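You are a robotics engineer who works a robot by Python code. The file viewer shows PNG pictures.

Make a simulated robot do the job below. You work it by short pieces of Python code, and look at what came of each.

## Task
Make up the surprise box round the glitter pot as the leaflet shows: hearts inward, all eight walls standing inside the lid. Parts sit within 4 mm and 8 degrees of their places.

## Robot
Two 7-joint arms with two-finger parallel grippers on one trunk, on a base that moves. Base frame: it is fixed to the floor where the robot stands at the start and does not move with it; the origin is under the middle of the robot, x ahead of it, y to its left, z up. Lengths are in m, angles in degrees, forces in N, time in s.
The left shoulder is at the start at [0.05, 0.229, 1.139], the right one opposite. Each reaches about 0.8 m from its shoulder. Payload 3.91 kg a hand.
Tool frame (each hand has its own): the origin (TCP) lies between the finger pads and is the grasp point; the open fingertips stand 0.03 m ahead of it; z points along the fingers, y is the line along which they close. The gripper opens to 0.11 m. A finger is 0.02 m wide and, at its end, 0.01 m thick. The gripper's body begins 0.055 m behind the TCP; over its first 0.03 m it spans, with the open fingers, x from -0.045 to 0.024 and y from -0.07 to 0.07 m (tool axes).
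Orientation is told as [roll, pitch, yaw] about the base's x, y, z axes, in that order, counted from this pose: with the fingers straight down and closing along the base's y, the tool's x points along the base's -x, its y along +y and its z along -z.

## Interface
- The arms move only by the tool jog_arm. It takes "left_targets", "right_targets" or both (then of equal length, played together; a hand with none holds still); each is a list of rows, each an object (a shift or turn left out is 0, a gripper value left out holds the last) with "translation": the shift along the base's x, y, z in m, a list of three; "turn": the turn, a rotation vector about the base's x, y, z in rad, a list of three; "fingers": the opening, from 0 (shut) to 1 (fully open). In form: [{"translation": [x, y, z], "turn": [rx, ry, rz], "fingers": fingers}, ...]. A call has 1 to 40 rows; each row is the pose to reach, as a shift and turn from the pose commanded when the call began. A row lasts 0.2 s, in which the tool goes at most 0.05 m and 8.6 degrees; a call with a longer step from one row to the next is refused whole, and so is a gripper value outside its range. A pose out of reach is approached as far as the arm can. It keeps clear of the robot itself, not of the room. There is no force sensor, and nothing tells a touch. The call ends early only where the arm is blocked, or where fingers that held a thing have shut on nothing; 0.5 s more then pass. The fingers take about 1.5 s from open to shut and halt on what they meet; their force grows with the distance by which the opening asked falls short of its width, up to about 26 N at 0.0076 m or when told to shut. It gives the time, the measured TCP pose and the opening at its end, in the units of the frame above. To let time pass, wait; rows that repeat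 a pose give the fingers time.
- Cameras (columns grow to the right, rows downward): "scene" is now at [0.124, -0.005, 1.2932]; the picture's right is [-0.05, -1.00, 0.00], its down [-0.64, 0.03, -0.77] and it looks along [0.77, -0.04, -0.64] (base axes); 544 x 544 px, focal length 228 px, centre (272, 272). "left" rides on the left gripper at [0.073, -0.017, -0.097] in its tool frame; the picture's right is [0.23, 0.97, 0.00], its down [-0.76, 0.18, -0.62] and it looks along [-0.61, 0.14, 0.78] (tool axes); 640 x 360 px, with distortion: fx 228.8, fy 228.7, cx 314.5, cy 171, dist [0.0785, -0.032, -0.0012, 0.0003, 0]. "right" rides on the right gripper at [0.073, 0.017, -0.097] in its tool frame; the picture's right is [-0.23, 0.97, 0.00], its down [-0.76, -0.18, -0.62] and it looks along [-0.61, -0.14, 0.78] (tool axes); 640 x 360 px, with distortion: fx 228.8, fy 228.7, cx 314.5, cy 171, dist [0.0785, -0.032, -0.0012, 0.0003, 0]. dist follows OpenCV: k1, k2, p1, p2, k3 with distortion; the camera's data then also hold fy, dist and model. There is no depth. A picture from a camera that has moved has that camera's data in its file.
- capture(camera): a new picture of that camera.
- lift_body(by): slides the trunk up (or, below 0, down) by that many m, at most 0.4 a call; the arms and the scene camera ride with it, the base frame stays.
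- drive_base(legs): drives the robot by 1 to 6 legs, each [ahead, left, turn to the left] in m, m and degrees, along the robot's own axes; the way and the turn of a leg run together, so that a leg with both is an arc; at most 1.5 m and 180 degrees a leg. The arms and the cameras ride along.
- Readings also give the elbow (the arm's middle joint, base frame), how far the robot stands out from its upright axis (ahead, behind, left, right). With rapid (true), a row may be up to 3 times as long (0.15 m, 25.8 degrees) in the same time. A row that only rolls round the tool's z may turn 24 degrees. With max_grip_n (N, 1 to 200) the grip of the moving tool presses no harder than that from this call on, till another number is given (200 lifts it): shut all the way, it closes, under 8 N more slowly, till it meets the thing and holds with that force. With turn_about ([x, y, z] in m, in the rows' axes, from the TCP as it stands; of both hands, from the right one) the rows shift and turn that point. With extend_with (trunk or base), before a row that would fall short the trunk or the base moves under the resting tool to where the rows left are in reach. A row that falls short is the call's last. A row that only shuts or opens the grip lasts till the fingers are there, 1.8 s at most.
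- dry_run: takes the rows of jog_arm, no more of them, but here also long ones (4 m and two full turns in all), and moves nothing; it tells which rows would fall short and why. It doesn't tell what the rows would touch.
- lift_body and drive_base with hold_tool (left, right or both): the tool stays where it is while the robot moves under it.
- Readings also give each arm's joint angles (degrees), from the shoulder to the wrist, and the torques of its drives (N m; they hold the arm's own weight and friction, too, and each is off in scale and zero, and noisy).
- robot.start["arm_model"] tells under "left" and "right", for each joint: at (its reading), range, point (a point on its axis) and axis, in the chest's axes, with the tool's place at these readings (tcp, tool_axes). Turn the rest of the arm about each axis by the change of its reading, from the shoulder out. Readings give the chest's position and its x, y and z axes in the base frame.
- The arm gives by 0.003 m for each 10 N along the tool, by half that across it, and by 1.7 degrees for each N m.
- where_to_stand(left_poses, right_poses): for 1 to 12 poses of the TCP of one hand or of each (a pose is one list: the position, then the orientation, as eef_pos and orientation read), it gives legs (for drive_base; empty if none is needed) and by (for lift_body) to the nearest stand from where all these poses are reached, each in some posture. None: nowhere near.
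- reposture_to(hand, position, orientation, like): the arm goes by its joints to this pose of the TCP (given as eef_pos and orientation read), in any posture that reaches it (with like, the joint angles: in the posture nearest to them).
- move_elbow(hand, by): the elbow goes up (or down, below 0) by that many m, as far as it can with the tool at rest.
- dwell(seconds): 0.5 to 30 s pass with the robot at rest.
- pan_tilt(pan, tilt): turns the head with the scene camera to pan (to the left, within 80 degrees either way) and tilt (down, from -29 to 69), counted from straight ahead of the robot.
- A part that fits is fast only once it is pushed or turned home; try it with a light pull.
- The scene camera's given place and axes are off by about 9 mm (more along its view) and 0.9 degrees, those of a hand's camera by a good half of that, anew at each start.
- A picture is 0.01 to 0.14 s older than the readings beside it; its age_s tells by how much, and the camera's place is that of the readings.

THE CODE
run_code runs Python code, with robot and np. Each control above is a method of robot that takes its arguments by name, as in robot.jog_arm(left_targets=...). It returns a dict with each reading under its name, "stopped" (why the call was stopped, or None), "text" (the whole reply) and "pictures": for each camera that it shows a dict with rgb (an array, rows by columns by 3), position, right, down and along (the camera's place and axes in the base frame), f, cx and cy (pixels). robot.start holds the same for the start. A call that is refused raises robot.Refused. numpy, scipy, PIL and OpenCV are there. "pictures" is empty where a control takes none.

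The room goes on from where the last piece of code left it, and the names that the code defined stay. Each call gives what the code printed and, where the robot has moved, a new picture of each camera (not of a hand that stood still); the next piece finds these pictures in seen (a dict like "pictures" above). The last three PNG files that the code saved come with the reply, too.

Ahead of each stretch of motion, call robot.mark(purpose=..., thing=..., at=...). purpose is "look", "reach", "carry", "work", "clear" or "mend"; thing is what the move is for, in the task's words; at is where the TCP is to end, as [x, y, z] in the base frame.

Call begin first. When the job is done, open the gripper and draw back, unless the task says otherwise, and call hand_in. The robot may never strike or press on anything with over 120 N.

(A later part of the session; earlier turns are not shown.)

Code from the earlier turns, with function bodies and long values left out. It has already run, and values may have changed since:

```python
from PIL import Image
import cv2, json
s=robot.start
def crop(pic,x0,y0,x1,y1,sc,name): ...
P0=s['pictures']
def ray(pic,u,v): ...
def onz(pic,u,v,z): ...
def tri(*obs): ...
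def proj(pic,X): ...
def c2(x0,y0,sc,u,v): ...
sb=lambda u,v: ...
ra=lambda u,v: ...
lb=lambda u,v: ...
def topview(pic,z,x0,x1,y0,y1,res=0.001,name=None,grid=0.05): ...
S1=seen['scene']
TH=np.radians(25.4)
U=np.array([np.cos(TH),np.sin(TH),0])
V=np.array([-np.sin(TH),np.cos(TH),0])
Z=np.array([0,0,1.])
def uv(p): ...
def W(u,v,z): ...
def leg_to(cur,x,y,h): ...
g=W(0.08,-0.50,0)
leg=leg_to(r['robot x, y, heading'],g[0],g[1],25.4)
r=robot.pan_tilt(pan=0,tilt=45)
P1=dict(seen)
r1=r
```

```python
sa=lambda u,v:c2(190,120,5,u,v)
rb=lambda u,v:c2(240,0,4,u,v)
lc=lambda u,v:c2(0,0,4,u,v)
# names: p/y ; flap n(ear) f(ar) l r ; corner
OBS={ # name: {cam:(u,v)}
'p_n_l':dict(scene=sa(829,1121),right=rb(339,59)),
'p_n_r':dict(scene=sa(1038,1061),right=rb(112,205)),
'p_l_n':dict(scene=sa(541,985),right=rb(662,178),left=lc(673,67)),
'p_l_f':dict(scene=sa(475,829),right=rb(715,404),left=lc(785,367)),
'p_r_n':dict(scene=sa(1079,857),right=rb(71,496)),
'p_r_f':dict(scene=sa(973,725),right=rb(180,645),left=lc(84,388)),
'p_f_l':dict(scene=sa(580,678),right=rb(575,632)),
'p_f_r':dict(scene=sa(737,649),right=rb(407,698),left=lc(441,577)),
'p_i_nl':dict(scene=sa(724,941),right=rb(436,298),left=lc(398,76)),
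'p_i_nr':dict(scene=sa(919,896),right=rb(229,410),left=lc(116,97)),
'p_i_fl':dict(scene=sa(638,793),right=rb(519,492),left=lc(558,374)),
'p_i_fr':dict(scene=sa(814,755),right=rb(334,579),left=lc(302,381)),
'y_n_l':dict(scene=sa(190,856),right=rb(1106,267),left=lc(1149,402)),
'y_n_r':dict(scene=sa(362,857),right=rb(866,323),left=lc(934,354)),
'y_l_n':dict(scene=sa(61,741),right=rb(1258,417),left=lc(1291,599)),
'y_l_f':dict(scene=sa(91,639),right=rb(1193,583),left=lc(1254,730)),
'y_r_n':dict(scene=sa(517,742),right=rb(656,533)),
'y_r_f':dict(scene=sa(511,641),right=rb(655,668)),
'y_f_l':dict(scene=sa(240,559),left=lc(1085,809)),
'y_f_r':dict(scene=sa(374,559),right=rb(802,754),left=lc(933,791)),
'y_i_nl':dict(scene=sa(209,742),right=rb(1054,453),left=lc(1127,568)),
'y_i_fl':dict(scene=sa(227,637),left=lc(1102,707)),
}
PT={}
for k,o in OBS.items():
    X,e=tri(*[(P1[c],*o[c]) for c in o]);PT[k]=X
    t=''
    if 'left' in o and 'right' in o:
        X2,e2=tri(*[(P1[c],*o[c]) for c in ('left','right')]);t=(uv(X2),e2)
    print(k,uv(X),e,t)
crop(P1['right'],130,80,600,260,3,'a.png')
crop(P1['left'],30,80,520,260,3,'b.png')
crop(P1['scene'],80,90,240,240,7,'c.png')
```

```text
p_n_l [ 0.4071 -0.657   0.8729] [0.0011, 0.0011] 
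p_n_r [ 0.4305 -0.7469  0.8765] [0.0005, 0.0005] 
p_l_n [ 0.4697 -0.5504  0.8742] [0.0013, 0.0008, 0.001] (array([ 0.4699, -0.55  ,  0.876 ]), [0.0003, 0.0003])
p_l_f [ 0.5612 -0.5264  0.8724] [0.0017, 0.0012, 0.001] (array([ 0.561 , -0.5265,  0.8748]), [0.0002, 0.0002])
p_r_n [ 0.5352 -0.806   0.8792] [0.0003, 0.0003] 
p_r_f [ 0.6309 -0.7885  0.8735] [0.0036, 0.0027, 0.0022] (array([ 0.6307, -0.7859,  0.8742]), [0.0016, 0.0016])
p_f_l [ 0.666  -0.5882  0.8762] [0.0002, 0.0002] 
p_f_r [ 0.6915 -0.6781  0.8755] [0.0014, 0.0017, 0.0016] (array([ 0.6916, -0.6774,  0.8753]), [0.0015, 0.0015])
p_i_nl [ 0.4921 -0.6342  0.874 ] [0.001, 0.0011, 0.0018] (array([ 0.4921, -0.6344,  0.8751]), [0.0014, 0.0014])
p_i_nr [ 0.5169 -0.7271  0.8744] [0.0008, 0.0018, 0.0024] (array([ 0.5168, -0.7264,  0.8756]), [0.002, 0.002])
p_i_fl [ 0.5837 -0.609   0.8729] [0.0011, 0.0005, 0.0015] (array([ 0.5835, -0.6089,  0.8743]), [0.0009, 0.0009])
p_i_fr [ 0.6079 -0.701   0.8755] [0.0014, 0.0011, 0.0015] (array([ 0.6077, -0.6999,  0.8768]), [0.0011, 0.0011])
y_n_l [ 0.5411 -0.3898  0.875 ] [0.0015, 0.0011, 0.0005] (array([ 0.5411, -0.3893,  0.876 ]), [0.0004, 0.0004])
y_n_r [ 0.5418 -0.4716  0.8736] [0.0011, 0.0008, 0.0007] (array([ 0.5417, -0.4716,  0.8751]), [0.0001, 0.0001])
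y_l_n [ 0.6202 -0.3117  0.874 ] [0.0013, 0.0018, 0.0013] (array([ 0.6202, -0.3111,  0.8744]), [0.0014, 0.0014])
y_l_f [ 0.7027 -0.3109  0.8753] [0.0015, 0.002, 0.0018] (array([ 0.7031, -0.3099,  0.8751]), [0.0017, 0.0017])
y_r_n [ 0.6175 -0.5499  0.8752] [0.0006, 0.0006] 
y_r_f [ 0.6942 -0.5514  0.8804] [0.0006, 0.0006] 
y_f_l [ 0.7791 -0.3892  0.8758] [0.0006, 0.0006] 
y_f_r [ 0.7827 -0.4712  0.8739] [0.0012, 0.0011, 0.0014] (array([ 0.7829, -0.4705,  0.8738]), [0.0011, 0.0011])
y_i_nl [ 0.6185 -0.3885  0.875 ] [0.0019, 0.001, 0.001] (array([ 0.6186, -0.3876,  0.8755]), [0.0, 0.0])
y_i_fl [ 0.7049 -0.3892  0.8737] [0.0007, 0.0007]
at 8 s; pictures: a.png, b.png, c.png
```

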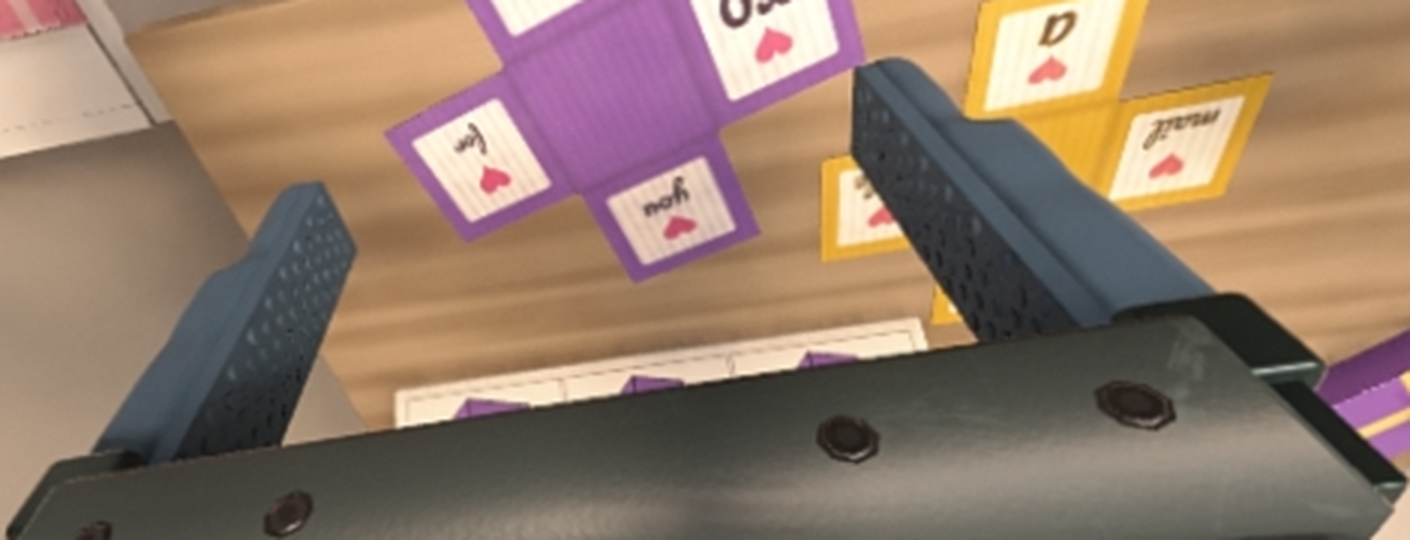

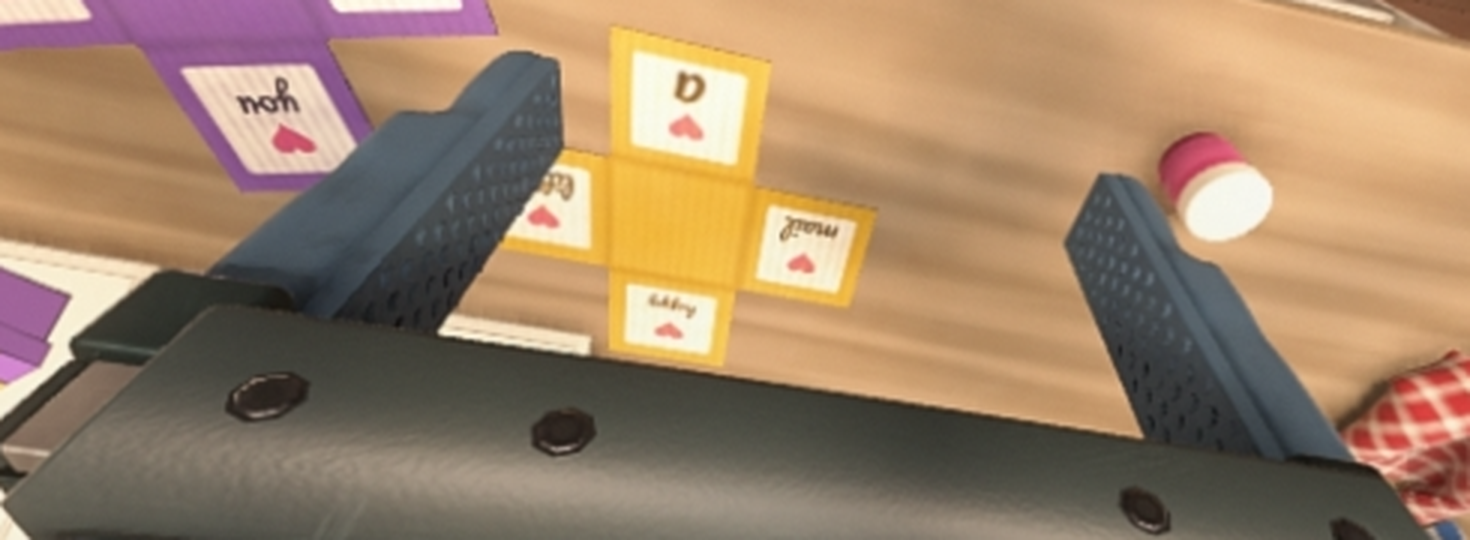

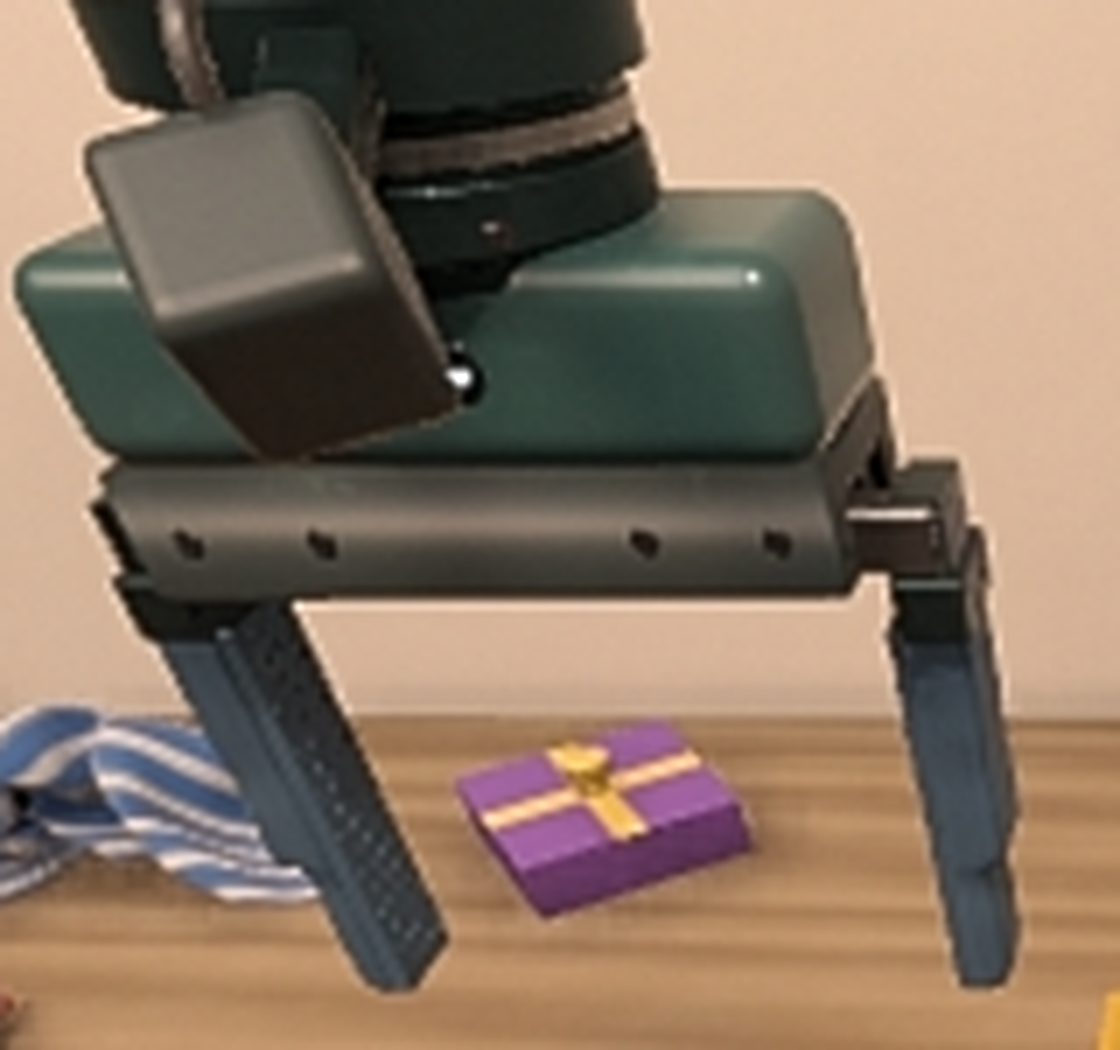

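```python
from scipy.spatial.transform import Rotation as Rot
R0=np.diag([-1.,1,-1])
def R_of(o): return Rot.from_euler('xyz',o,degrees=True).as_matrix()@R0
def o_of(R): return Rot.from_matrix(R@R0.T).as_euler('xyz',degrees=True)
def pose(r,h): return np.array(r[h+'_eef_pos']),R_of(r[h+'_orientation'])
for h in ('left','right'):
    p,R=pose(r1,h);c=P1[h]
    print(h,R.T@(c['position']-p),R.T@c['right'],R.T@c['down'],R.T@c['along'])
    w=r1[h+'_grip_width']/2
    pts=np.array([[x,y,0.03] for y in (-w,w) for x in (0.01,-0.01)])
    print(proj(c,p+pts@R.T).round(1).tolist(),proj(P1['scene'],p+pts@R.T).round(1).tolist())
def mcrop(items,name,sc=8,half=25):
    ims=[]
    for pic,u,v,marks in items:
        x0=int(u-half);y0=int(v-half)
        pad=cv2.copyMakeBorder(pic['rgb'],100,100,100,100,cv2.BORDER_CONSTANT)
        im=cv2.resize(pad[y0+100:y0+100+2*half,x0+100:x0+100+2*half],None,fx=sc,fy=sc,interpolation=cv2.INTER_CUBIC)
        im=(255*(im/255.)**0.7).astype(np.uint8)
        for m in marks:
            cv2.drawMarker(im,(int((m[0]-x0+0.5)*sc),int((m[1]-y0+0.5)*sc)),(0,255,0),0,8,1)
        cv2.putText(im,'%d,%d'%(x0,y0),(2,12),0,0.45,(255,0,0),1)
        ims.append(im)
    n=min(len(ims),4)
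    while len(ims)%n: ims.append(ims[0]*0)
    Image.fromarray(np.vstack([np.hstack(ims[i:i+n]) for i in range(0,len(ims),n)])).save(name)
items=[]
for cam in ('own','scene'):
  for h in ('left','right'):
    p,R=pose(r1,h);c=P1[h if cam=='own' else 'scene'];w=r1[h+'_grip_width']/2
    for y in (-1,1):
        m=proj(c,p+np.array([[0.01,y*w,0.03],[-0.01,y*w,0.03],[0.01,y*(w+0.01),0.03],[-0.01,y*(w+0.01),0.03]])@R.T)
        items.append((c,*m.mean(0),m))
mcrop(items,'a.png',7,26)
```

```text
left [ 0.0726 -0.0168 -0.0986] [0.2279 0.9737 0.0013] [-0.7612  0.1789 -0.6233] [-0.607  0.141  0.782]
[[225.0, 102.3], [225.6, 132.6], [401.4, 140.4], [387.9, 164.6]] [[214.7, 229.5], [217.1, 221.6], [135.4, 229.4], [141.2, 221.5]]
right [ 0.0722  0.0185 -0.0956] [-0.2285  0.9735  0.0019] [-0.761  -0.1775 -0.624 ] [-0.6073 -0.1441  0.7813]
[[224.1, 142.6], [238.0, 167.0], [403.8, 104.1], [403.3, 134.8]] [[465.7, 221.1], [456.5, 212.6], [376.5, 221.0], [371.5, 212.5]]
at 8 s; pictures: a.png
```

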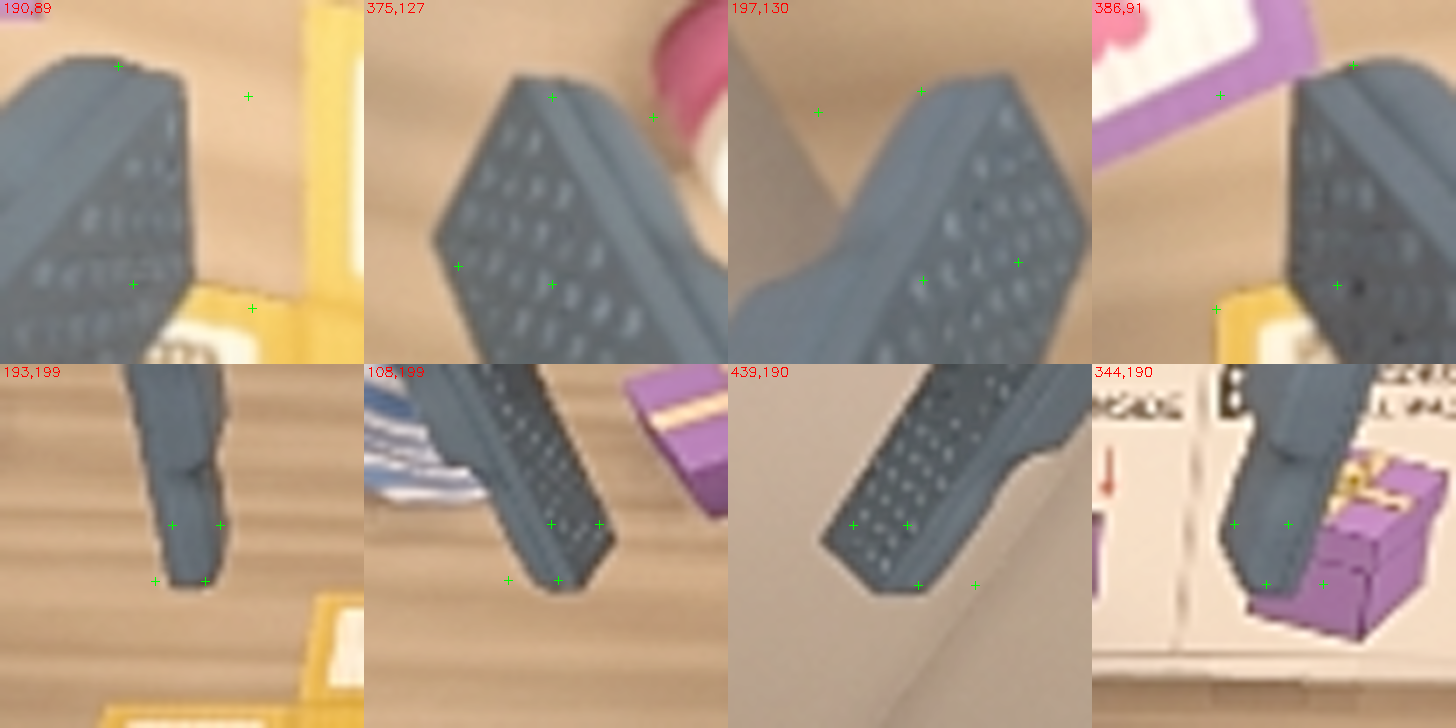

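```python
from scipy.optimize import least_squares
CORR={c:np.zeros(6) for c in ('scene','left','right')}
def fix(pic,cam,corr=None):
    c=CORR[cam] if corr is None else corr
    M=np.stack([pic['right'],pic['down'],pic['along']],1)
    uu,_,vt=np.linalg.svd(M);M=uu@vt
    M2=M@Rot.from_rotvec(c[3:]).as_matrix()
    q=dict(pic);q['position']=np.array(pic['position'])+M@c[:3];q['right'],q['down'],q['along']=M2.T
    return q
PO=[(P1[c],c,k,o[c],1) for k,o in OBS.items() for c in o]
for k,c,px in [('y_n_l','scene',sb(637,304)),('y_n_l','right',ra(788,90)),('y_n_r','scene',sb(724,271)),('y_n_r','right',ra(630,172)),('y_l_n','scene',sb(493,279)),('y_l_n','right',ra(1037,113)),('y_l_n','left',lb(877,264)),('p_l_n','scene',sb(865,292)),('p_l_n','right',ra(402,160)),('p_l_n','left',lb(207,108)),('p_n_l','scene',sb(1032,297)),('p_n_l','right',ra(137,188)),('p_n_r','right',ra(57,294)),('p_l_f','right',ra(555,242)),('p_l_f','scene',sb(766,241))]:
    PO.append((P0[c],c,k,px,0))
s1=lambda u,v:c2(0,170,6,u,v)
for k,px in dict(p_f_l=s1(361,332),p_f_r=s1(427,218),p_l_f=s1(510,432),p_l_n=s1(741,404),p_n_l=s1(961,258),p_n_r=s1(977,155),p_r_n=s1(828,89),p_r_f=s1(652,101),y_n_r=s1(474,522),y_n_l=s1(344,687),y_r_n=s1(409,390),y_r_f=s1(234,384)).items():
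    PO.append((S1,'scene',k,px,0))
FO=[]
def addF(pics,r,cam,h,sx,sy,px): FO.append((pics[cam],cam,pose(r,h),r[h+'_grip_width']/2,sx,sy,px))
for a in [('left','left',1,-1,(215.8,99.5)),('left','left',-1,-1,(217.2,128.8)),('left','left',1,1,(396.2,137.4)),('left','left',-1,1,(384.2,160.8)),
 ('right','right',1,-1,(236.8,139.6)),('right','right',-1,-1,(248.5,162.1)),('right','right',1,1,(414.2,101.9)),('right','right',-1,1,(413.2,130.6)),
 ('scene','left',1,-1,(216.8,230.5)),('scene','left',1,1,(138.6,231.1)),('scene','left',-1,1,(143.6,223.6)),('scene','right',1,-1,(459.5,222.6)),('scene','right',-1,-1,(451.6,214.8)),('scene','right',1,1,(372.9,222.6))]:
    addF(P1,r1,*a)
names=list(PT)
def BA():
    cams=('scene','left','right')
    def res(x):
        C={c:x[6*i:6*i+6] for i,c in enumerate(cams)};zt=x[18];hw,tz=x[19:21];od=x[21:24];pts=x[24:].reshape(-1,2)
        out=[];cache={}
        def F(pic,c):
            if id(pic) not in cache: cache[id(pic)]=fix(pic,c,C[c])
            return cache[id(pic)]
        for pic,c,k,px,st in PO:
            X=np.r_[pts[names.index(k)],zt]
            if st==0: X=X+np.array([od[0]-od[2]*X[1],od[1]+od[2]*X[0],0])
            out+=list((proj(F(pic,c),X)[0]-px)/0.4)
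        for pic,c,(p,R),w,sx,sy,px in FO:
            out+=list((proj(F(pic,c),p+R@np.array([sx*hw,sy*w,tz]))[0]-px)/0.8)
        for c in cams:
            k=1 if c=='scene' else 0.6
            out+=list(C[c][:3]/(0.006*k))+list(C[c][3:]/(0.01*k))
        out+=[(hw-0.0095)/0.001,(tz-0.03)/0.0007]+list(od/0.003)
        return np.array(out)
    x0=np.r_[np.zeros(18),0.875,0.0095,0.03,0,0,0,np.array([PT[k][:2] for k in names]).ravel()]
    sol=least_squares(res,x0,loss='soft_l1',x_scale=0.003)
    x=sol.x;sd=np.sqrt(np.diag(np.linalg.inv(sol.jac.T@sol.jac)))
    for i,c in enumerate(cams): CORR[c]=x[6*i:6*i+6];print(c,CORR[c],sd[6*i:6*i+6])
    print(x[18:24],sd[18:24],'rms',np.sqrt(np.mean(sol.fun**2)))
    return x
x=BA()
PB={k:uv(np.r_[x[24+2*i:26+2*i],x[18]]) for i,k in enumerate(names)}
for k in PB: print(k,PB[k])
```

```text
scene [ 0.0011 -0.0045 -0.0095 -0.0141 -0.0019  0.0023] [0.0012 0.001  0.0008 0.002  0.0022 0.0013]
left [ 0.0048  0.0019  0.0021  0.0014 -0.0048  0.0088] [0.0004 0.0007 0.0009 0.0027 0.0021 0.0018]
right [-0.0056  0.0025 -0.0018  0.0005 -0.0067 -0.0045] [0.0005 0.0007 0.0008 0.0023 0.0022 0.0017]
[ 0.8585  0.0093  0.0302 -0.0006 -0.0004 -0.0008] [0.0015 0.0002 0.0007 0.0013 0.0017 0.0018] rms 0.7865075808396391
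p_n_l [ 0.4077 -0.6654  0.8585]
p_n_r [ 0.433  -0.7604  0.8585]
p_l_n [ 0.4733 -0.5531  0.8585]
p_l_f [ 0.5671 -0.5288  0.8585]
p_r_n [ 0.5447 -0.8242  0.8585]
p_r_f [ 0.6395 -0.8008  0.8585]
p_f_l [ 0.6793 -0.5934  0.8585]
p_f_r [ 0.7043 -0.6879  0.8585]
p_i_nl [ 0.496  -0.6411  0.8585]
p_i_nr [ 0.5218 -0.7383  0.8585]
p_i_fl [ 0.591  -0.6149  0.8585]
p_i_fr [ 0.6171 -0.712   0.8585]
y_n_l [ 0.5484 -0.3854  0.8585]
y_n_r [ 0.5483 -0.4714  0.8585]
y_l_n [ 0.6303 -0.3047  0.8585]
y_l_f [ 0.7171 -0.3038  0.8585]
y_r_n [ 0.6285 -0.553   0.8585]
y_r_f [ 0.7137 -0.5535  0.8585]
y_f_l [ 0.7968 -0.3868  0.8585]
y_f_r [ 0.7978 -0.472   0.8585]
y_i_nl [ 0.6289 -0.3843  0.8585]
y_i_fl [ 0.7177 -0.3861  0.8585]
at 8 s; pictures: none, as the robot has not moved
```

```python
for k in ('p_l_n','y_l_n','y_n_l','p_n_l'):
    for c in ('left','right','scene'):
        o=[(pic,*px) for pic,cc,kk,px,st in PO if cc==c and kk==k]
        if len(o)>1: print(k,c,'raw',uv(tri(*o)[0]),'fixed',uv(tri(*[(fix(a,c),b,d) for a,b,d in o])[0]))
ZT=0.858
F1={c:fix(P1[c],c) for c in P1};F0={c:fix(P0[c],c) for c in P0}
print('edge',[uv(onz(F1['right'],*rb(a,b),ZT)) for a,b in [(0,303),(600,157),(1200,2)]],[uv(onz(F1['left'],*lc(a,b),ZT)) for a,b in [(620,5),(1350,212)]])
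print('pot top',[uv(t) if i==0 else t for i,t in enumerate(tri((F0['scene'],213.3,279.3),(F0['left'],285.5,157),(F0['right'],530,123.5),(F1['left'],439.3,147.3)))])
print('leaflet',uv(onz(F1['scene'],*sa(390,571),ZT)),uv(onz(F1['scene'],*sa(1060,577),ZT)),uv(tri((F1['scene'],*sa(394,30)),(F0['scene'],*c2(260,120,8,72,176)))[0]))
crop(F1['right'],560,170,640,250,8,'a.png')
crop(F0['scene'],150,205,205,250,14,'b.png')
crop(F1['scene'],138,186,193,231,14,'c.png')
import sys; print(sys.version)
try:
    import matplotlib; print('mpl ok')
except Exception as e: print(e)
```

```text
p_l_n left raw [ 0.4745 -0.5586  0.8583] fixed [ 0.473  -0.5535  0.8579]
p_l_n right raw [ 0.4748 -0.5445  0.8583] fixed [ 0.4727 -0.5534  0.8588]
p_l_n scene raw [ 0.4741 -0.5545  0.8597] fixed [ 0.4732 -0.5542  0.8566]
y_l_n left raw [ 0.6297 -0.3079  0.8569] fixed [ 0.6299 -0.3048  0.8574]
y_l_n right raw [ 0.631  -0.2976  0.8603] fixed [ 0.6305 -0.3051  0.8578]
y_l_n scene raw [ 0.6329 -0.3072  0.8609] fixed [ 0.6294 -0.3044  0.8584]
y_n_l right raw [ 0.5486 -0.378   0.8607] fixed [ 0.5474 -0.3861  0.8593]
y_n_l scene raw [ 0.5483 -0.3894  0.8598] fixed [ 0.5466 -0.3859  0.8597]
p_n_l right raw [ 0.409  -0.6561  0.8594] fixed [ 0.4064 -0.6654  0.8611]
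p_n_l scene raw [ 0.4092 -0.6643  0.8609] fixed [ 0.4082 -0.6672  0.8558]
edge [array([ 0.4565, -0.8187,  0.858 ]), array([ 0.4605, -0.5755,  0.858 ]), array([ 0.4629, -0.3784,  0.858 ])] [array([ 0.4597, -0.5667,  0.858 ]), array([ 0.4634, -0.3236,  0.858 ])]
pot top [array([ 0.5553, -0.1269,  0.9072]), [0.0011, 0.0009, 0.0013, 0.0003]]
leaflet [ 0.7845 -0.4819  0.858 ] [ 0.7754 -0.9073  0.858 ] [ 0.9294 -0.4871  1.1232]
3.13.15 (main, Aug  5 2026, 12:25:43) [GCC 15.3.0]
No module named 'matplotlib'
at 8 s; pictures: a.png, b.png, c.png
```

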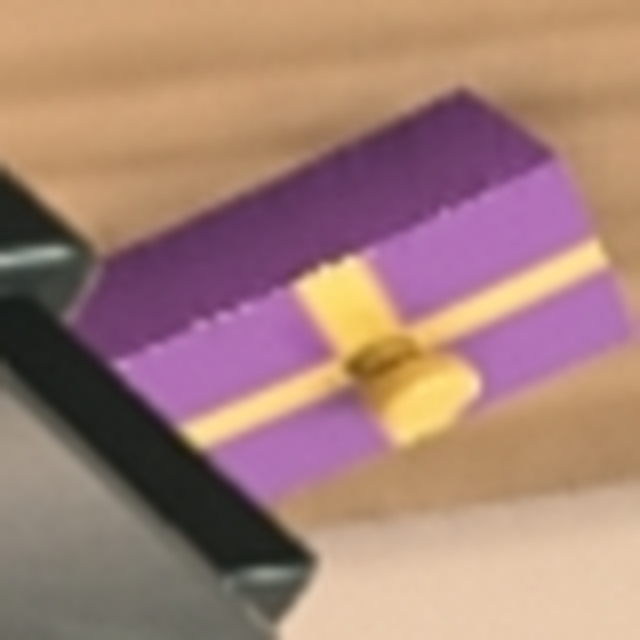

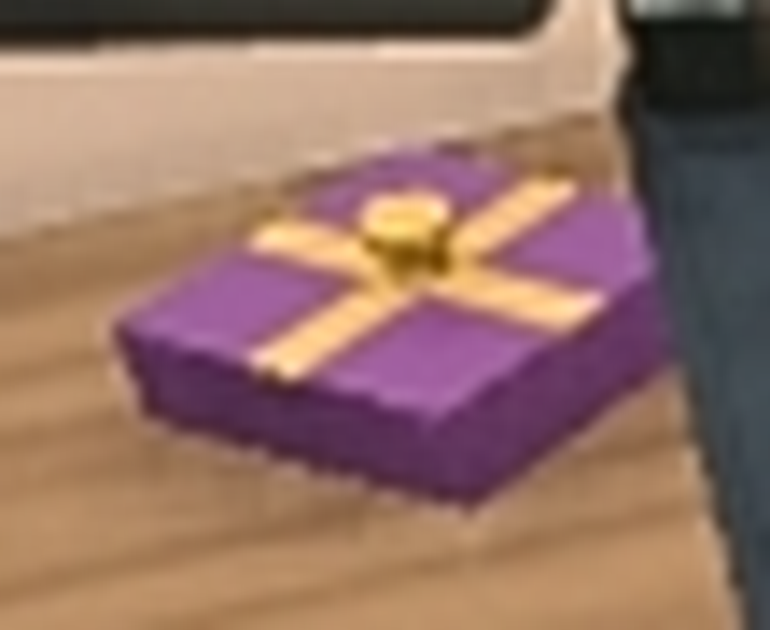

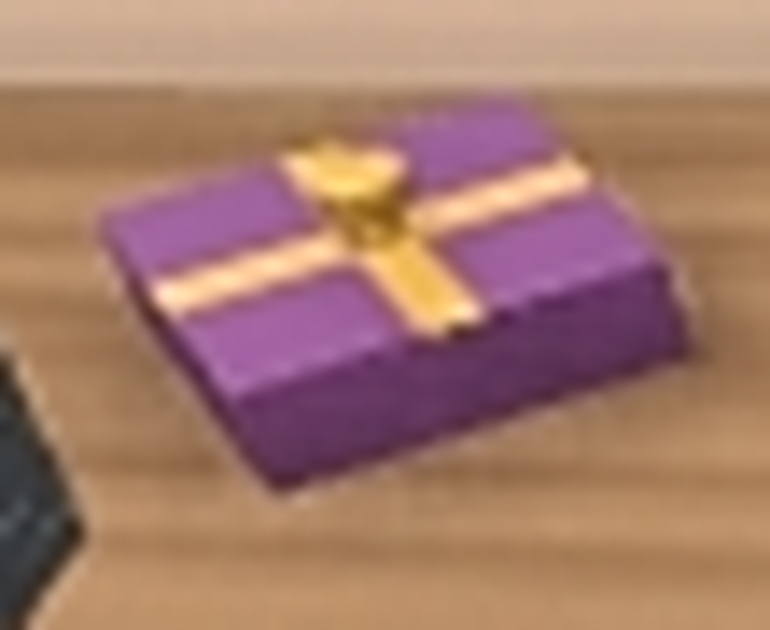

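```python
a_=lambda u,v:(F1['right'],*c2(560,170,8,u,v));b_=lambda u,v:(F0['scene'],*c2(150,205,14,u,v));c_=lambda u,v:(F1['scene'],*c2(138,186,14,u,v))
lo=[((-1,1,0),a_(464,86)),((-1,1,1),a_(562,156)),((1,1,1),a_(634,336)),((-1,1,0),c_(278,497)),((-1,1,1),c_(234,400)),((1,1,1),c_(92,215)),((-1,-1,0),c_(698,354)),((-1,-1,1),c_(668,258)),((1,-1,1),c_(520,92)),
((-1,1,0),b_(470,514)),((-1,1,1),b_(436,422)),((1,1,0),b_(148,414)),((1,1,1),b_(106,325)),((1,-1,1),b_(400,143))]
def rz(a): return Rot.from_euler('z',a,degrees=True).as_matrix()
def res(x):
    return np.concatenate([proj(o[0],W(*(np.r_[x[:2],ZT]+rz(x[2])@(np.array(s_)*[x[3]/2,x[3]/2,x[4]]))))[0]-o[1:] for s_,o in lo])
sol=least_squares(res,[0.92,-0.12,30,0.11,0.03]);print('lid',sol.x,np.abs(sol.fun).max());LID=sol.x
print('knob top',uv(tri(a_(432,408),b_(405,213),c_(350,170))[0]))
sg={'n_l':(-2,1),'n_r':(-2,-1),'l_n':(-1,2),'l_f':(1,2),'r_n':(-1,-2),'r_f':(1,-2),'f_l':(2,1),'f_r':(2,-1),'i_nl':(-3,3),'i_nr':(-3,-3),'i_fl':(3,3),'i_fr':(3,-3)}
for c in 'py':
    def res(x):
        o=[]
        for k in PB:
            if k[0]==c:
                q=[np.sign(t)*x[2+abs(t)] for t in sg[k[2:]]]
                o+=list((np.r_[x[:2],0]+rz(x[2])@np.r_[q,0])[:2]-PB[k][:2])
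        return o
    sol=least_squares(res,[0.6,-0.5,0,0.045,0.13,0.045]);print(c,sol.x,np.abs(sol.fun).max())
# gripper geometry: screws and finger step, left hand
g_=lambda u,v:(F1['scene'],*c2(80,90,7,u,v));h_=lambda u,v:(F1['left'],*c2(30,80,3,u,v))
p,R=pose(r1,'left')
for nm,o in dict(s1=(g_(778,543),h_(266,397)),s2=(g_(645,543),h_(563,432)),s3=(g_(321,545),h_(1145,510)),step=(g_(985,872),h_(435,113))).items():
    X,e=tri(*o);print(nm,R.T@(X-p),e)
def onx(o,xx):
    oo,d=ray(*o);oo=R.T@(oo-p);d=R.T@d;return oo+d*(xx-oo[0])/d[0]
print('rail bottom',onx(g_(500,598),0.015),onx(g_(850,595),0.015),'carrier',onx(g_(930,642),0.011),onx(g_(955,462),0.018))
```

```text
lid [ 0.9359 -0.1135 36.716   0.1096  0.0279] 0.6113969848652516
knob top [ 0.9357 -0.1132  0.9043]
p [ 0.5562 -0.6767 14.8617  0.0488  0.1405  0.0498] 0.0009395604153350501
y [ 0.6727 -0.4289 -0.3755  0.0429  0.1245  0.044 ] 0.0010629104637641662
s1 [ 0.0219 -0.0457 -0.0626] [0.0004, 0.0004]
s2 [ 0.022  -0.0248 -0.0626] [0.0004, 0.0004]
s3 [ 0.0244  0.0243 -0.0637] [0.0001, 0.0001]
step [ 0.0088 -0.0652  0.0039] [0.0002, 0.0002]
rail bottom [ 0.015   0.0046 -0.0516] [ 0.015  -0.0532 -0.052 ] carrier [ 0.011  -0.0638 -0.0423] [ 0.018  -0.0748 -0.0735]
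at 8 s; pictures: none, as the robot has not moved
```

```python
AM=s['arm_model']
def fk(h,q,pts=False):
    m=AM[h];R=np.eye(3);t=np.zeros(3);P=[]
    for i in range(7):
        p=np.array(m['point'][i]);a=np.array(m['axis'][i]);a/=np.linalg.norm(a)
        P.append(R@p+t)
        Ri=Rot.from_rotvec(a*np.radians(q[i]-m['at'][i])).as_matrix()
        t=t+R@(p-Ri@p);R=R@Ri
    out=(R@np.array(m['tcp'])+t,R@np.array(m['tool_axes']).T)
    return out+(np.array(P),) if pts else out
RW=rz(25.4)   # table frame -> base frame
def ik(h,p,R,q0,stand):
    # p,R in table frame; stand=(u,v,heading rel table,chest z)
    C=rz(stand[2]);pc=C.T@(np.array(p)-[stand[0],stand[1],stand[3]]);Rc=C.T@R
    rg=np.array(AM[h]['range']);q0=np.clip(q0,rg[:,0]+.1,rg[:,1]-.1)
    def res(q):
        a,B=fk(h,q);return np.r_[(a-pc)*100,Rot.from_matrix(B@Rc.T).as_rotvec()*30,(q-q0)*0.002,(q-rg.mean(1))/(rg[:,1]-rg[:,0])*0.2]
    so=least_squares(res,q0,bounds=(rg[:,0],rg[:,1]));a,B,P=fk(h,so.x,True)
    return so.x,np.linalg.norm(so.fun[:6]),P
def RH(alpha): return rz(alpha)@R0                       # upright hand, yaw in table frame
def RF(psi,gam): return rz(psi)@Rot.from_euler('y',-(90-gam),degrees=True).as_matrix()@R0   # points inward, gam below level
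def dt(psi): return rz(psi)@np.array([-1.,0,0]),rz(psi)@np.array([0,-1.,0])
def at(c,psi,d,t,z):
    D,T=dt(psi);return np.array([c[0],c[1],ZT])+d*D+t*T+z*Z
def tip2tcp(p,R): return p-0.03*R[:,2]
for stand in [(0.073,-0.495,-28,1.21),(0.09,-0.52,-25,1.22)]:
  print(stand)
  for c,psi in [((0.556,-0.677),15),((0.53,-0.68),30),((0.52,-0.46),35)]:
    ql=np.array(r['left_joint angles']);ql[6]=30;qr=np.array(r['right_joint angles'])
    for nm,h,p,R in [('grip','left',at(c,psi,0.05,0.035,0.07),RH(psi+90)),('hold','left',at(c,psi,-0.035,0.05,0.07),RH(psi+180)),('under','right',at(c,psi,0.13,0,-0.025),RF(psi,38)),('deep','right',at(c,psi,0,0,0.05),RF(psi,38))]:
        q,e,P=ik(h,tip2tcp(p,R),R,ql if h=='left' else qr,stand)
        if h=='left': ql=q
        else: qr=q
        print(c,psi,nm,q.round(0),round(e,2),'elb',P[3].round(2),'wr',P[5].round(2))
```

```text
(0.073, -0.495, -28, 1.21)
(0.556, -0.677) 15 grip [ 88.  11. -98.  76. -90.  81.  18.] 0.0 elb [ 0.36  0.27 -0.02] wr [ 0.5   0.01 -0.06]
(0.556, -0.677) 15 hold [ 87.  10. -97.  58. -88.  82.  91.] 0.0 elb [ 0.36  0.26 -0.02] wr [ 0.57  0.05 -0.06]
(0.556, -0.677) 15 under [   9.   32.  -48.  117. -164.   47. -165.] 0.01 elb [ 0.11 -0.38 -0.27] wr [ 0.29 -0.14 -0.24]
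(0.556, -0.677) 15 deep [  35.   17.  -56.  102. -157.   58. -159.] 0.0 elb [ 0.23 -0.3  -0.24] wr [ 0.39 -0.05 -0.17]
(0.53, -0.68) 30 grip [ 88.   9. -98.  75. -90.  81.  35.] 0.0 elb [ 0.36  0.26 -0.02] wr [ 0.49 -0.01 -0.06]
(0.53, -0.68) 30 hold [ 87.  13. -98.  66. -89.  81. 111.] 0.0 elb [ 0.36  0.28 -0.02] wr [ 0.55  0.05 -0.06]
(0.53, -0.68) 30 under [  47.   52.  -87.  113. -146.   22. -158.] 0.0 elb [ 0.2  -0.46 -0.14] wr [ 0.33 -0.21 -0.24]
(0.53, -0.68) 30 deep [  61.   32.  -86.  104. -136.   36. -155.] 0.0 elb [ 0.29 -0.37 -0.13] wr [ 0.4  -0.1  -0.17]
(0.52, -0.46) 35 grip [ 84.  50. -96. 119. -98.  83.  43.] 0.0 elb [ 0.26  0.45 -0.02] wr [ 0.39  0.18 -0.06]
(0.52, -0.46) 35 hold [ 81.  55. -90. 107. -97.  85. 115.] 0.0 elb [ 0.24  0.47 -0.03] wr [ 0.44  0.25 -0.06]
(0.52, -0.46) 35 under [  15.   18.  -65.  114. -164.   51. -172.] 0.55 elb [ 0.14 -0.31 -0.29] wr [ 0.25 -0.03 -0.24]
(0.52, -0.46) 35 deep [  36.   -3.  -71.   97. -161.   59. -162.] 0.0 elb [ 0.24 -0.2  -0.25] wr [ 0.3   0.09 -0.17]
(0.09, -0.52, -25, 1.22)
(0.556, -0.677) 15 grip [ 87.  11. -99.  81. -92.  80.  21.] 0.0 elb [ 0.36  0.27 -0.02] wr [ 0.47 -0.   -0.07]
(0.556, -0.677) 15 hold [ 86.  11. -98.  64. -90.  81.  94.] 0.0 elb [ 0.36  0.27 -0.02] wr [ 0.55  0.04 -0.07]
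(0.556, -0.677) 15 under [  -2.   28.  -40.  120. -164.   48. -172.] 1.37 elb [ 0.06 -0.37 -0.28] wr [ 0.27 -0.15 -0.25]
(0.556, -0.677) 15 deep [  29.   17.  -55.  108. -164.   60. -156.] 0.0 elb [ 0.21 -0.31 -0.26] wr [ 0.36 -0.06 -0.18]
(0.53, -0.68) 30 grip [ 87.   9. -99.  81. -92.  80.  38.] 0.0 elb [ 0.36  0.26 -0.02] wr [ 0.47 -0.02 -0.07]
(0.53, -0.68) 30 hold [ 86.  14. -98.  72. -91.  81. 113.] 0.0 elb [ 0.36  0.28 -0.02] wr [ 0.53  0.04 -0.07]
(0.53, -0.68) 30 under [  38.   54.  -83.  118. -160.   25. -148.] 0.0 elb [ 0.18 -0.47 -0.15] wr [ 0.29 -0.21 -0.25]
(0.53, -0.68) 30 deep [  55.   34.  -83.  110. -146.   40. -148.] 0.0 elb [ 0.27 -0.39 -0.15] wr [ 0.37 -0.1  -0.18]
(0.52, -0.46) 35 grip [  83.   50.  -96.  122. -100.   82.   43.] 0.0 elb [ 0.26  0.45 -0.03] wr [ 0.37  0.18 -0.07]
(0.52, -0.46) 35 hold [ 79.  56. -90. 110. -99.  84. 115.] 0.0 elb [ 0.24  0.47 -0.04] wr [ 0.43  0.24 -0.07]
(0.52, -0.46) 35 under [  12.   19.  -65.  114. -164.   50. -172.] 2.51 elb [ 0.12 -0.31 -0.29] wr [ 0.24 -0.04 -0.25]
(0.52, -0.46) 35 deep [  44.    0.  -83.   99. -164.   57. -143.] 0.0 elb [ 0.27 -0.21 -0.22] wr [ 0.28  0.09 -0.18]
at 8 s; pictures: none, as the robot has not moved
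```

```python
FS1=fix(S1,'scene')
X,e=tri((FS1,175,178),(F1['scene'],476,326));print('cab top corner',uv(X),e)
X,e=tri((FS1,185,175),(F1['scene'],487,337),(F1['right'],157,87));print('mat corner',uv(X),e)
print('bottle',[uv(onz(FS1,333,v_,X[2])) for v_ in (140,150,165)])
o,d=ray(FS1,335,96)
for k in (1.1,1.2,1.3): print('top',uv(o+k*d))
print('jar',uv(onz(F0['right'],5,166,X[2]+0.03)))
for stand in [(0.073,-0.495,-22,1.20),(0.073,-0.50,-30,1.20)]:
  print(stand)
  for c,psi,az in [((0.556,-0.677),15,50),((0.512,-0.68),50,50),((0.505,-0.60),50,50)]:
    ql=np.array(r['left_joint angles']);ql[6]=30;qr=np.array(r['right_joint angles'])
    for nm,h,p,R in [('grip','left',at(c,psi,0.05,0.035,0.07),RH(psi+90)),('hold','left',at(c,psi,-0.035,0.05,0.07),RH(psi+180)),('under','right',at(c,psi,0.13,-0.02,-0.025),RF(az,40)),('deep','right',at(c,psi,0,0,0.05),RF(az,40))]:
        q,e,P=ik(h,tip2tcp(p,R),R,ql if h=='left' else qr,stand)
        if h=='left': ql=q
        else: qr=q
        print(c,psi,nm,q.round(0),round(e,2),'elb',P[3].round(2),'wr',P[5].round(2))
```

```text
cab top corner [ 0.4964 -1.0194  0.7774] [0.001, 0.001]
mat corner [ 0.4534 -1.013   0.7931] [0.0069, 0.0031, 0.0038]
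bottle [array([-0.2312, -1.4114,  0.7931]), array([-0.2164, -1.2896,  0.7931]), array([-0.1974, -1.1334,  0.7931])]
top [-0.1563 -1.1512  1.0425]
top [-0.1732 -1.2472  1.0202]
top [-0.19   -1.3432  0.9979]
jar [ 0.0074 -1.0663  0.8231]
(0.073, -0.495, -22, 1.2)
(0.556, -0.677) 15 grip [ 88.   2. -98.  68. -88.  82.  13.] 0.0 elb [ 0.36  0.22 -0.01] wr [ 0.5  -0.05 -0.05]
(0.556, -0.677) 15 hold [ 88.  -2. -98.  46. -86.  83.  85.] 0.0 elb [ 0.36  0.2  -0.02] wr [ 0.57 -0.01 -0.05]
(0.556, -0.677) 15 under [  75.   48. -117.  112. -124.   10. -172.] 0.0 elb [ 0.26 -0.45 -0.07] wr [ 0.35 -0.21 -0.23]
(0.556, -0.677) 15 deep [ 106.   18. -144.   93. -127.  -12. -134.] 0.0 elb [ 0.34 -0.32  0.07] wr [ 0.46 -0.15 -0.15]
(0.512, -0.68) 50 grip [ 89.  -2. -98.  65. -88.  82.  49.] 0.0 elb [ 0.36  0.2  -0.01] wr [ 0.49 -0.07 -0.05]
(0.512, -0.68) 50 hold [  89.    8. -100.   66.  -86.   81.  130.] 0.0 elb [ 0.36  0.25 -0.01] wr [ 0.53  0.01 -0.05]
(0.512, -0.68) 50 under [  95.   49. -144.  108. -140.  -10. -151.] 0.0 elb [ 0.26 -0.45  0.  ] wr [ 0.37 -0.28 -0.23]
(0.512, -0.68) 50 deep [ 104.   29. -138.  104. -131.   -4. -137.] 0.0 elb [ 0.32 -0.37  0.05] wr [ 0.42 -0.17 -0.15]
(0.505, -0.6) 50 grip [ 88.  14. -97.  88. -91.  82.  56.] 0.0 elb [ 0.36  0.29 -0.01] wr [ 0.46  0.01 -0.05]
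(0.505, -0.6) 50 hold [ 88.  24. -97.  86. -91.  82. 134.] 0.0 elb [ 0.34  0.34 -0.01] wr [ 0.5   0.08 -0.05]
(0.505, -0.6) 50 under [  69.   52. -112.  116. -128.   13. -172.] 0.0 elb [ 0.24 -0.46 -0.08] wr [ 0.33 -0.21 -0.23]
(0.505, -0.6) 50 deep [  76.   32. -102.  108. -120.   26. -164.] 0.0 elb [ 0.31 -0.38 -0.07] wr [ 0.39 -0.1  -0.15]
(0.073, -0.5, -30, 1.2)
(0.556, -0.677) 15 grip [ 88.  15. -97.  80. -90.  82.  20.] 0.0 elb [ 0.35  0.29 -0.01] wr [ 0.5   0.03 -0.05]
(0.556, -0.677) 15 hold [ 88.  14. -97.  63. -88.  82.  94.] 0.0 elb [ 0.35  0.29 -0.01] wr [ 0.57  0.08 -0.05]
(0.556, -0.677) 15 under [  83.   34. -127.  106. -117.    4. -172.] 0.0 elb [ 0.31 -0.39 -0.04] wr [ 0.37 -0.16 -0.23]
(0.556, -0.677) 15 deep [ 106.    4. -146.   85. -126.  -19. -128.] 0.0 elb [ 0.35 -0.24  0.07] wr [ 0.48 -0.08 -0.15]
(0.512, -0.68) 50 grip [ 88.  12. -97.  78. -90.  82.  56.] 0.0 elb [ 0.36  0.27 -0.01] wr [ 0.5   0.01 -0.05]
(0.512, -0.68) 50 hold [ 89.  22. -98.  78. -90.  82. 137.] 0.0 elb [ 0.34  0.33 -0.01] wr [ 0.53  0.09 -0.05]
(0.512, -0.68) 50 under [  95.   35. -143.  102. -141.  -13. -145.] 0.0 elb [ 0.31 -0.4   0.01] wr [ 0.4  -0.23 -0.23]
(0.512, -0.68) 50 deep [ 104.   15. -139.   96. -135.  -10. -129.] 0.0 elb [ 0.35 -0.3   0.06] wr [ 0.44 -0.1  -0.15]
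(0.505, -0.6) 50 grip [ 88.  27. -96.  98. -93.  83.  61.] 0.0 elb [ 0.34  0.35 -0.01] wr [ 0.45  0.07 -0.05]
(0.505, -0.6) 50 hold [ 86.  37. -94.  96. -94.  84. 139.] 0.0 elb [ 0.31  0.4  -0.02] wr [ 0.48  0.16 -0.05]
(0.505, -0.6) 50 under [  78.   38. -121.  110. -122.    9. -172.] 0.0 elb [ 0.3  -0.41 -0.06] wr [ 0.35 -0.16 -0.23]
(0.505, -0.6) 50 deep [  84.   19. -110.  100. -110.   19. -168.] 0.0 elb [ 0.35 -0.31 -0.04] wr [ 0.39 -0.04 -0.15]
at 8 s; pictures: none, as the robot has not moved
```

```python
from scipy.spatial.transform import Slerp
def tpose(r,h):
    p,R=pose(r,h);return RW.T@p,RW.T@R
def stand_of(r):
    c=RW.T@np.array(r['chest position']);return (c[0],c[1],r['robot x, y, heading'][2]-25.4,c[2])
def RF(az,gam): return rz(az)@Rot.from_euler('y',-(90-gam),degrees=True).as_matrix()@rz(-90)@R0
PC=(0.5562,-0.6767);PPSI=14.86
robot.mark(purpose="reach",thing="purple cross",at=(RW@at(PC,PPSI,-0.02,-0.118,0.03)).tolist())
r=robot.drive_base(legs=[[0,0,-28]])
print(r['text']);print(stand_of(r),tpose(r,'left')[0],tpose(r,'right')[0])
```

```text
time_s: 10.1
left_eef_pos: [0.6771, -0.3017, 1.1323]
left_orientation: [0.0, 0.0, -2.8]
left_grip_width: 0.1099
left_joint angles: [111.1, 37.6, -81.2, 105.4, -67.4, 105.7, -107.7]
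left_joint torques: [12.15, -0.97, 4.66, -1.39, 0.0, -0.14, 0.03]
left_elbow: [0.5865, -0.0303, 1.2342]
right_eef_pos: [0.6399, -0.617, 1.1602]
right_orientation: [0.0, 0.0, -2.9]
right_grip_width: 0.1102
right_joint angles: [107.4, 44.5, -70.2, 108.5, -66.1, 115.1, -108.4]
right_joint torques: [8.17, -2.47, 3.92, -2.39, 0.02, 0.08, 0.04]
right_elbow: [0.5271, -0.8615, 1.2154]
trunk travel left (down, up): [-0.359, 0.144]
robot x, y, heading: [0.2785, -0.4173, -3.0]
stands out: [0.439, 0.295, 0.465, 0.501]
chest position: [0.2768, -0.4162, 1.139]
chest axes: [[0.9987, -0.0503, 0.0], [0.0503, 0.9987, -0.0001], [0.0, 0.0001, 1.0]]
head pan, tilt: [0.0, 45.0]
(np.float64(0.07152040654217233), np.float64(-0.49469739381569655), -28.4, np.float64(1.139)) [ 0.4822 -0.563   1.1323] [ 0.3134 -0.8318  1.1602]
at 10 s; pictures: scene, right, left
```

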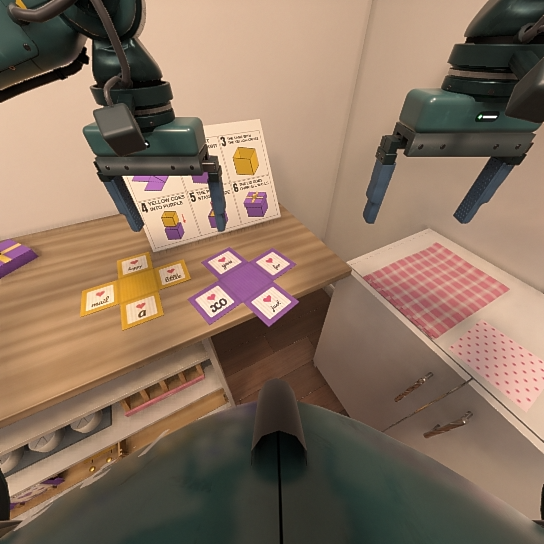

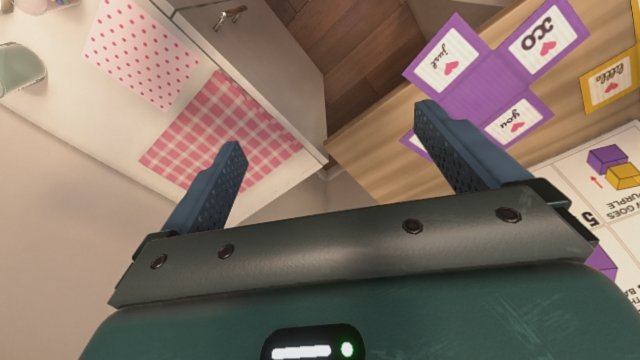

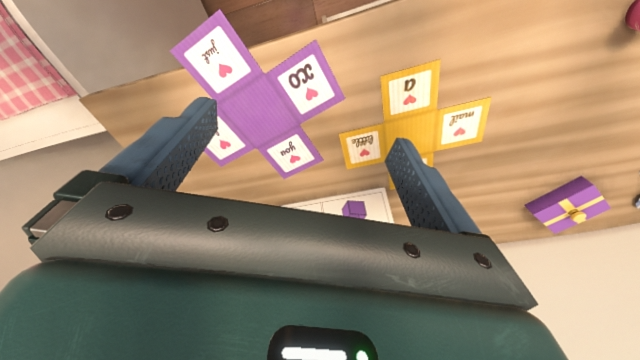

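```python
def tf(pic,cam):
    q=fix(pic,cam)
    for k in ('position','right','down','along'): q[k]=RW.T@q[k]
    return q
def grab(cams=('scene','left','right')):
    out={}
    for c in cams:
        out[c]=tf(robot.capture(camera=c)['pictures'][c],c)
    return out
DIM={'p':dict(a=0.0500,w=0.0488,L=0.0905),'y':dict(a=0.0440,w=0.0429,L=0.0805)}
ST={'p':dict(c=np.array(PC),psi=PPSI,th=[0,0,0,0]),'y':dict(c=np.array([0.6727,-0.4289]),psi=-0.38,th=[0,0,0,0])}
def wallpts(k,st,j):
    D=DIM[k];th=np.radians(st['th'][j]);ps=st['psi']-90*j;z0=st.get('z',0.0005)
    dd=D['a']+D['L']*np.cos(th);zz=z0+D['L']*np.sin(th)
    return np.array([at(st['c'],ps,D['a'],-D['w'],z0),at(st['c'],ps,dd,-D['w'],zz),at(st['c'],ps,dd,D['w'],zz),at(st['c'],ps,D['a'],D['w'],z0)])
def show(pic,ks='p',name='a.png',box=None,sc=None,draw=True,extra=(),m=15):
    polys=[proj(pic,wallpts(k,ST[k],j)) for k in ks for j in range(4)]
    H_,W_=pic['rgb'].shape[:2]
    if box is None:
        al=np.vstack(polys);box=[int(max(0,al[:,0].min()-m)),int(max(0,al[:,1].min()-m)),int(min(W_,al[:,0].max()+m)),int(min(H_,al[:,1].max()+m))]
    x0,y0,x1,y1=box
    if sc is None: sc=max(1,min(8,int(800/max(x1-x0,y1-y0))))
    im=cv2.resize(pic['rgb'][y0:y1,x0:x1],None,fx=sc,fy=sc,interpolation=cv2.INTER_CUBIC)
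    if draw:
        for P in polys+[proj(pic,e) for e in extra]:
            Q=((P-[x0,y0]+0.5)*sc*16).astype(np.int32);cv2.polylines(im,[Q],True,(0,255,0),1,cv2.LINE_AA,4)
    if name: Image.fromarray(im).save(name);print(name,'box',box,'sc',sc)
    return im
CMD={};FING={'left':1.0,'right':1.0}
def sync(r,hs=('left','right')):
    for h in hs: CMD[h]=tpose(r,h)
sync(r)
def tip(h): p,R=CMD[h];return p+0.03*R[:,2]
def rows(h,path):
    p0,Rc=CMD[h];out=[]
    for p,R,f in path:
        out.append(dict(translation=(RW@(tip2tcp(p,R)-p0)).tolist(),turn=(RW@Rot.from_matrix(R@Rc.T).as_rotvec()).tolist(),fingers=float(f)))
    return out
def go(left=None,right=None,dry=False,**kw):
    global r
    P={h:list(p) for h,p in (('left',left),('right',right)) if p}
    n=max(len(p) for p in P.values())
    for h in P: P[h]+=[P[h][-1]]*(n-len(P[h]))
    a={h+'_targets':rows(h,P[h]) for h in P}
    if dry: print(robot.dry_run(**a)['text']);return
    r=robot.jog_arm(**a,**kw)
    if r['stopped']: print('STOPPED',r['text']);sync(r,P.keys())
    for h in P:
        p,R,f=P[h][-1]
        if not r['stopped']: CMD[h]=(tip2tcp(p,R),R);FING[h]=f
        pm,Rm=tpose(r,h)
        print(h,'t',r['time_s'],'tip err mm',((pm+0.03*Rm[:,2]-p)*1000).round(1),'rot',np.degrees(Rot.from_matrix(Rm@R.T).as_rotvec()).round(1),'w',r[h+'_grip_width'],'q',np.round(r[h+'_joint angles']).astype(int).tolist())
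    if not r['text'].startswith('time_s') and not r['stopped']: print(r['text'].split('time_s')[0])
    return not r['stopped']
def mark(purpose,thing,path): 
    p,R,f=path[-1];robot.mark(purpose=purpose,thing=thing,at=(RW@tip2tcp(p,R)).tolist())
def bez(pts,t):
    pts=[np.array(p,float) for p in pts]
    while len(pts)>1: pts=[a+(b-a)*t for a,b in zip(pts,pts[1:])]
    return pts[0]
def seg(start,pts,R1,f1=None,n=None,rv=None,step=0.04,astep=7.5):
    p0,Ra,f0=start
    if f1 is None: f1=f0
    if R1 is None: R1=Ra
    pts=[p0]+[np.array(p) for p in (pts if np.ndim(pts)==2 else [pts])]
    if rv is None: rv=Rot.from_matrix(R1@Ra.T).as_rotvec()
    rest=Rot.from_matrix(R1@(Rot.from_rotvec(rv).as_matrix()@Ra).T).as_rotvec()
    ts=np.linspace(0,1,200);C=np.array([bez(pts,t) for t in ts]);ss=np.r_[0,np.cumsum(np.linalg.norm(np.diff(C,axis=0),axis=1)+1e-9)]
    if n is None: n=int(max(1,np.ceil(ss[-1]/step),np.ceil(np.degrees(np.linalg.norm(rv))/astep)))
    return [(bez(pts,np.interp(k/n*ss[-1],ss,ts)),(Rot.from_rotvec(rest*k/n)*Rot.from_rotvec(np.array(rv)*k/n)).as_matrix()@Ra,f0+(f1-f0)*k/n) for k in range(1,n+1)]
def now(h): return (tip(h),CMD[h][1],FING[h])
G={c:tf(seen[c],c) for c in seen}
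show(G['left'],'py','a.png');show(G['right'],'p','b.png');crop(G['scene'],200,115,280,185,8,'c.png')
pin=at(PC,PPSI,-0.02,-0.116,0)
pl=seg(now('left'),[pin+0.2*Z,pin+0.03*Z],RH(165),0.13,rv=np.radians([0,0,193.2]),astep=8.2)
pr=seg(now('right'),[at(PC,PPSI,0.20,0.03,0.10),at(PC,PPSI,0.18,0.015,-0.005)],RF(50,45),0.0,n=len(pl))
go(pl,pr,dry=True)
```

```text
a.png box [152, 0, 506, 204] sc 2
b.png box [383, 0, 606, 177] sc 3
left hand would fall short: row 23, 24 (row 23: joint 7 at its end (1 is at the shoulder); short by 0.004 m and 120.0 degrees; another posture of the arm reaches the last pose; with extend_with the robot looks for a place from which the rows are in reach)
at 10 s; pictures: scene, a.png, b.png, c.png
```

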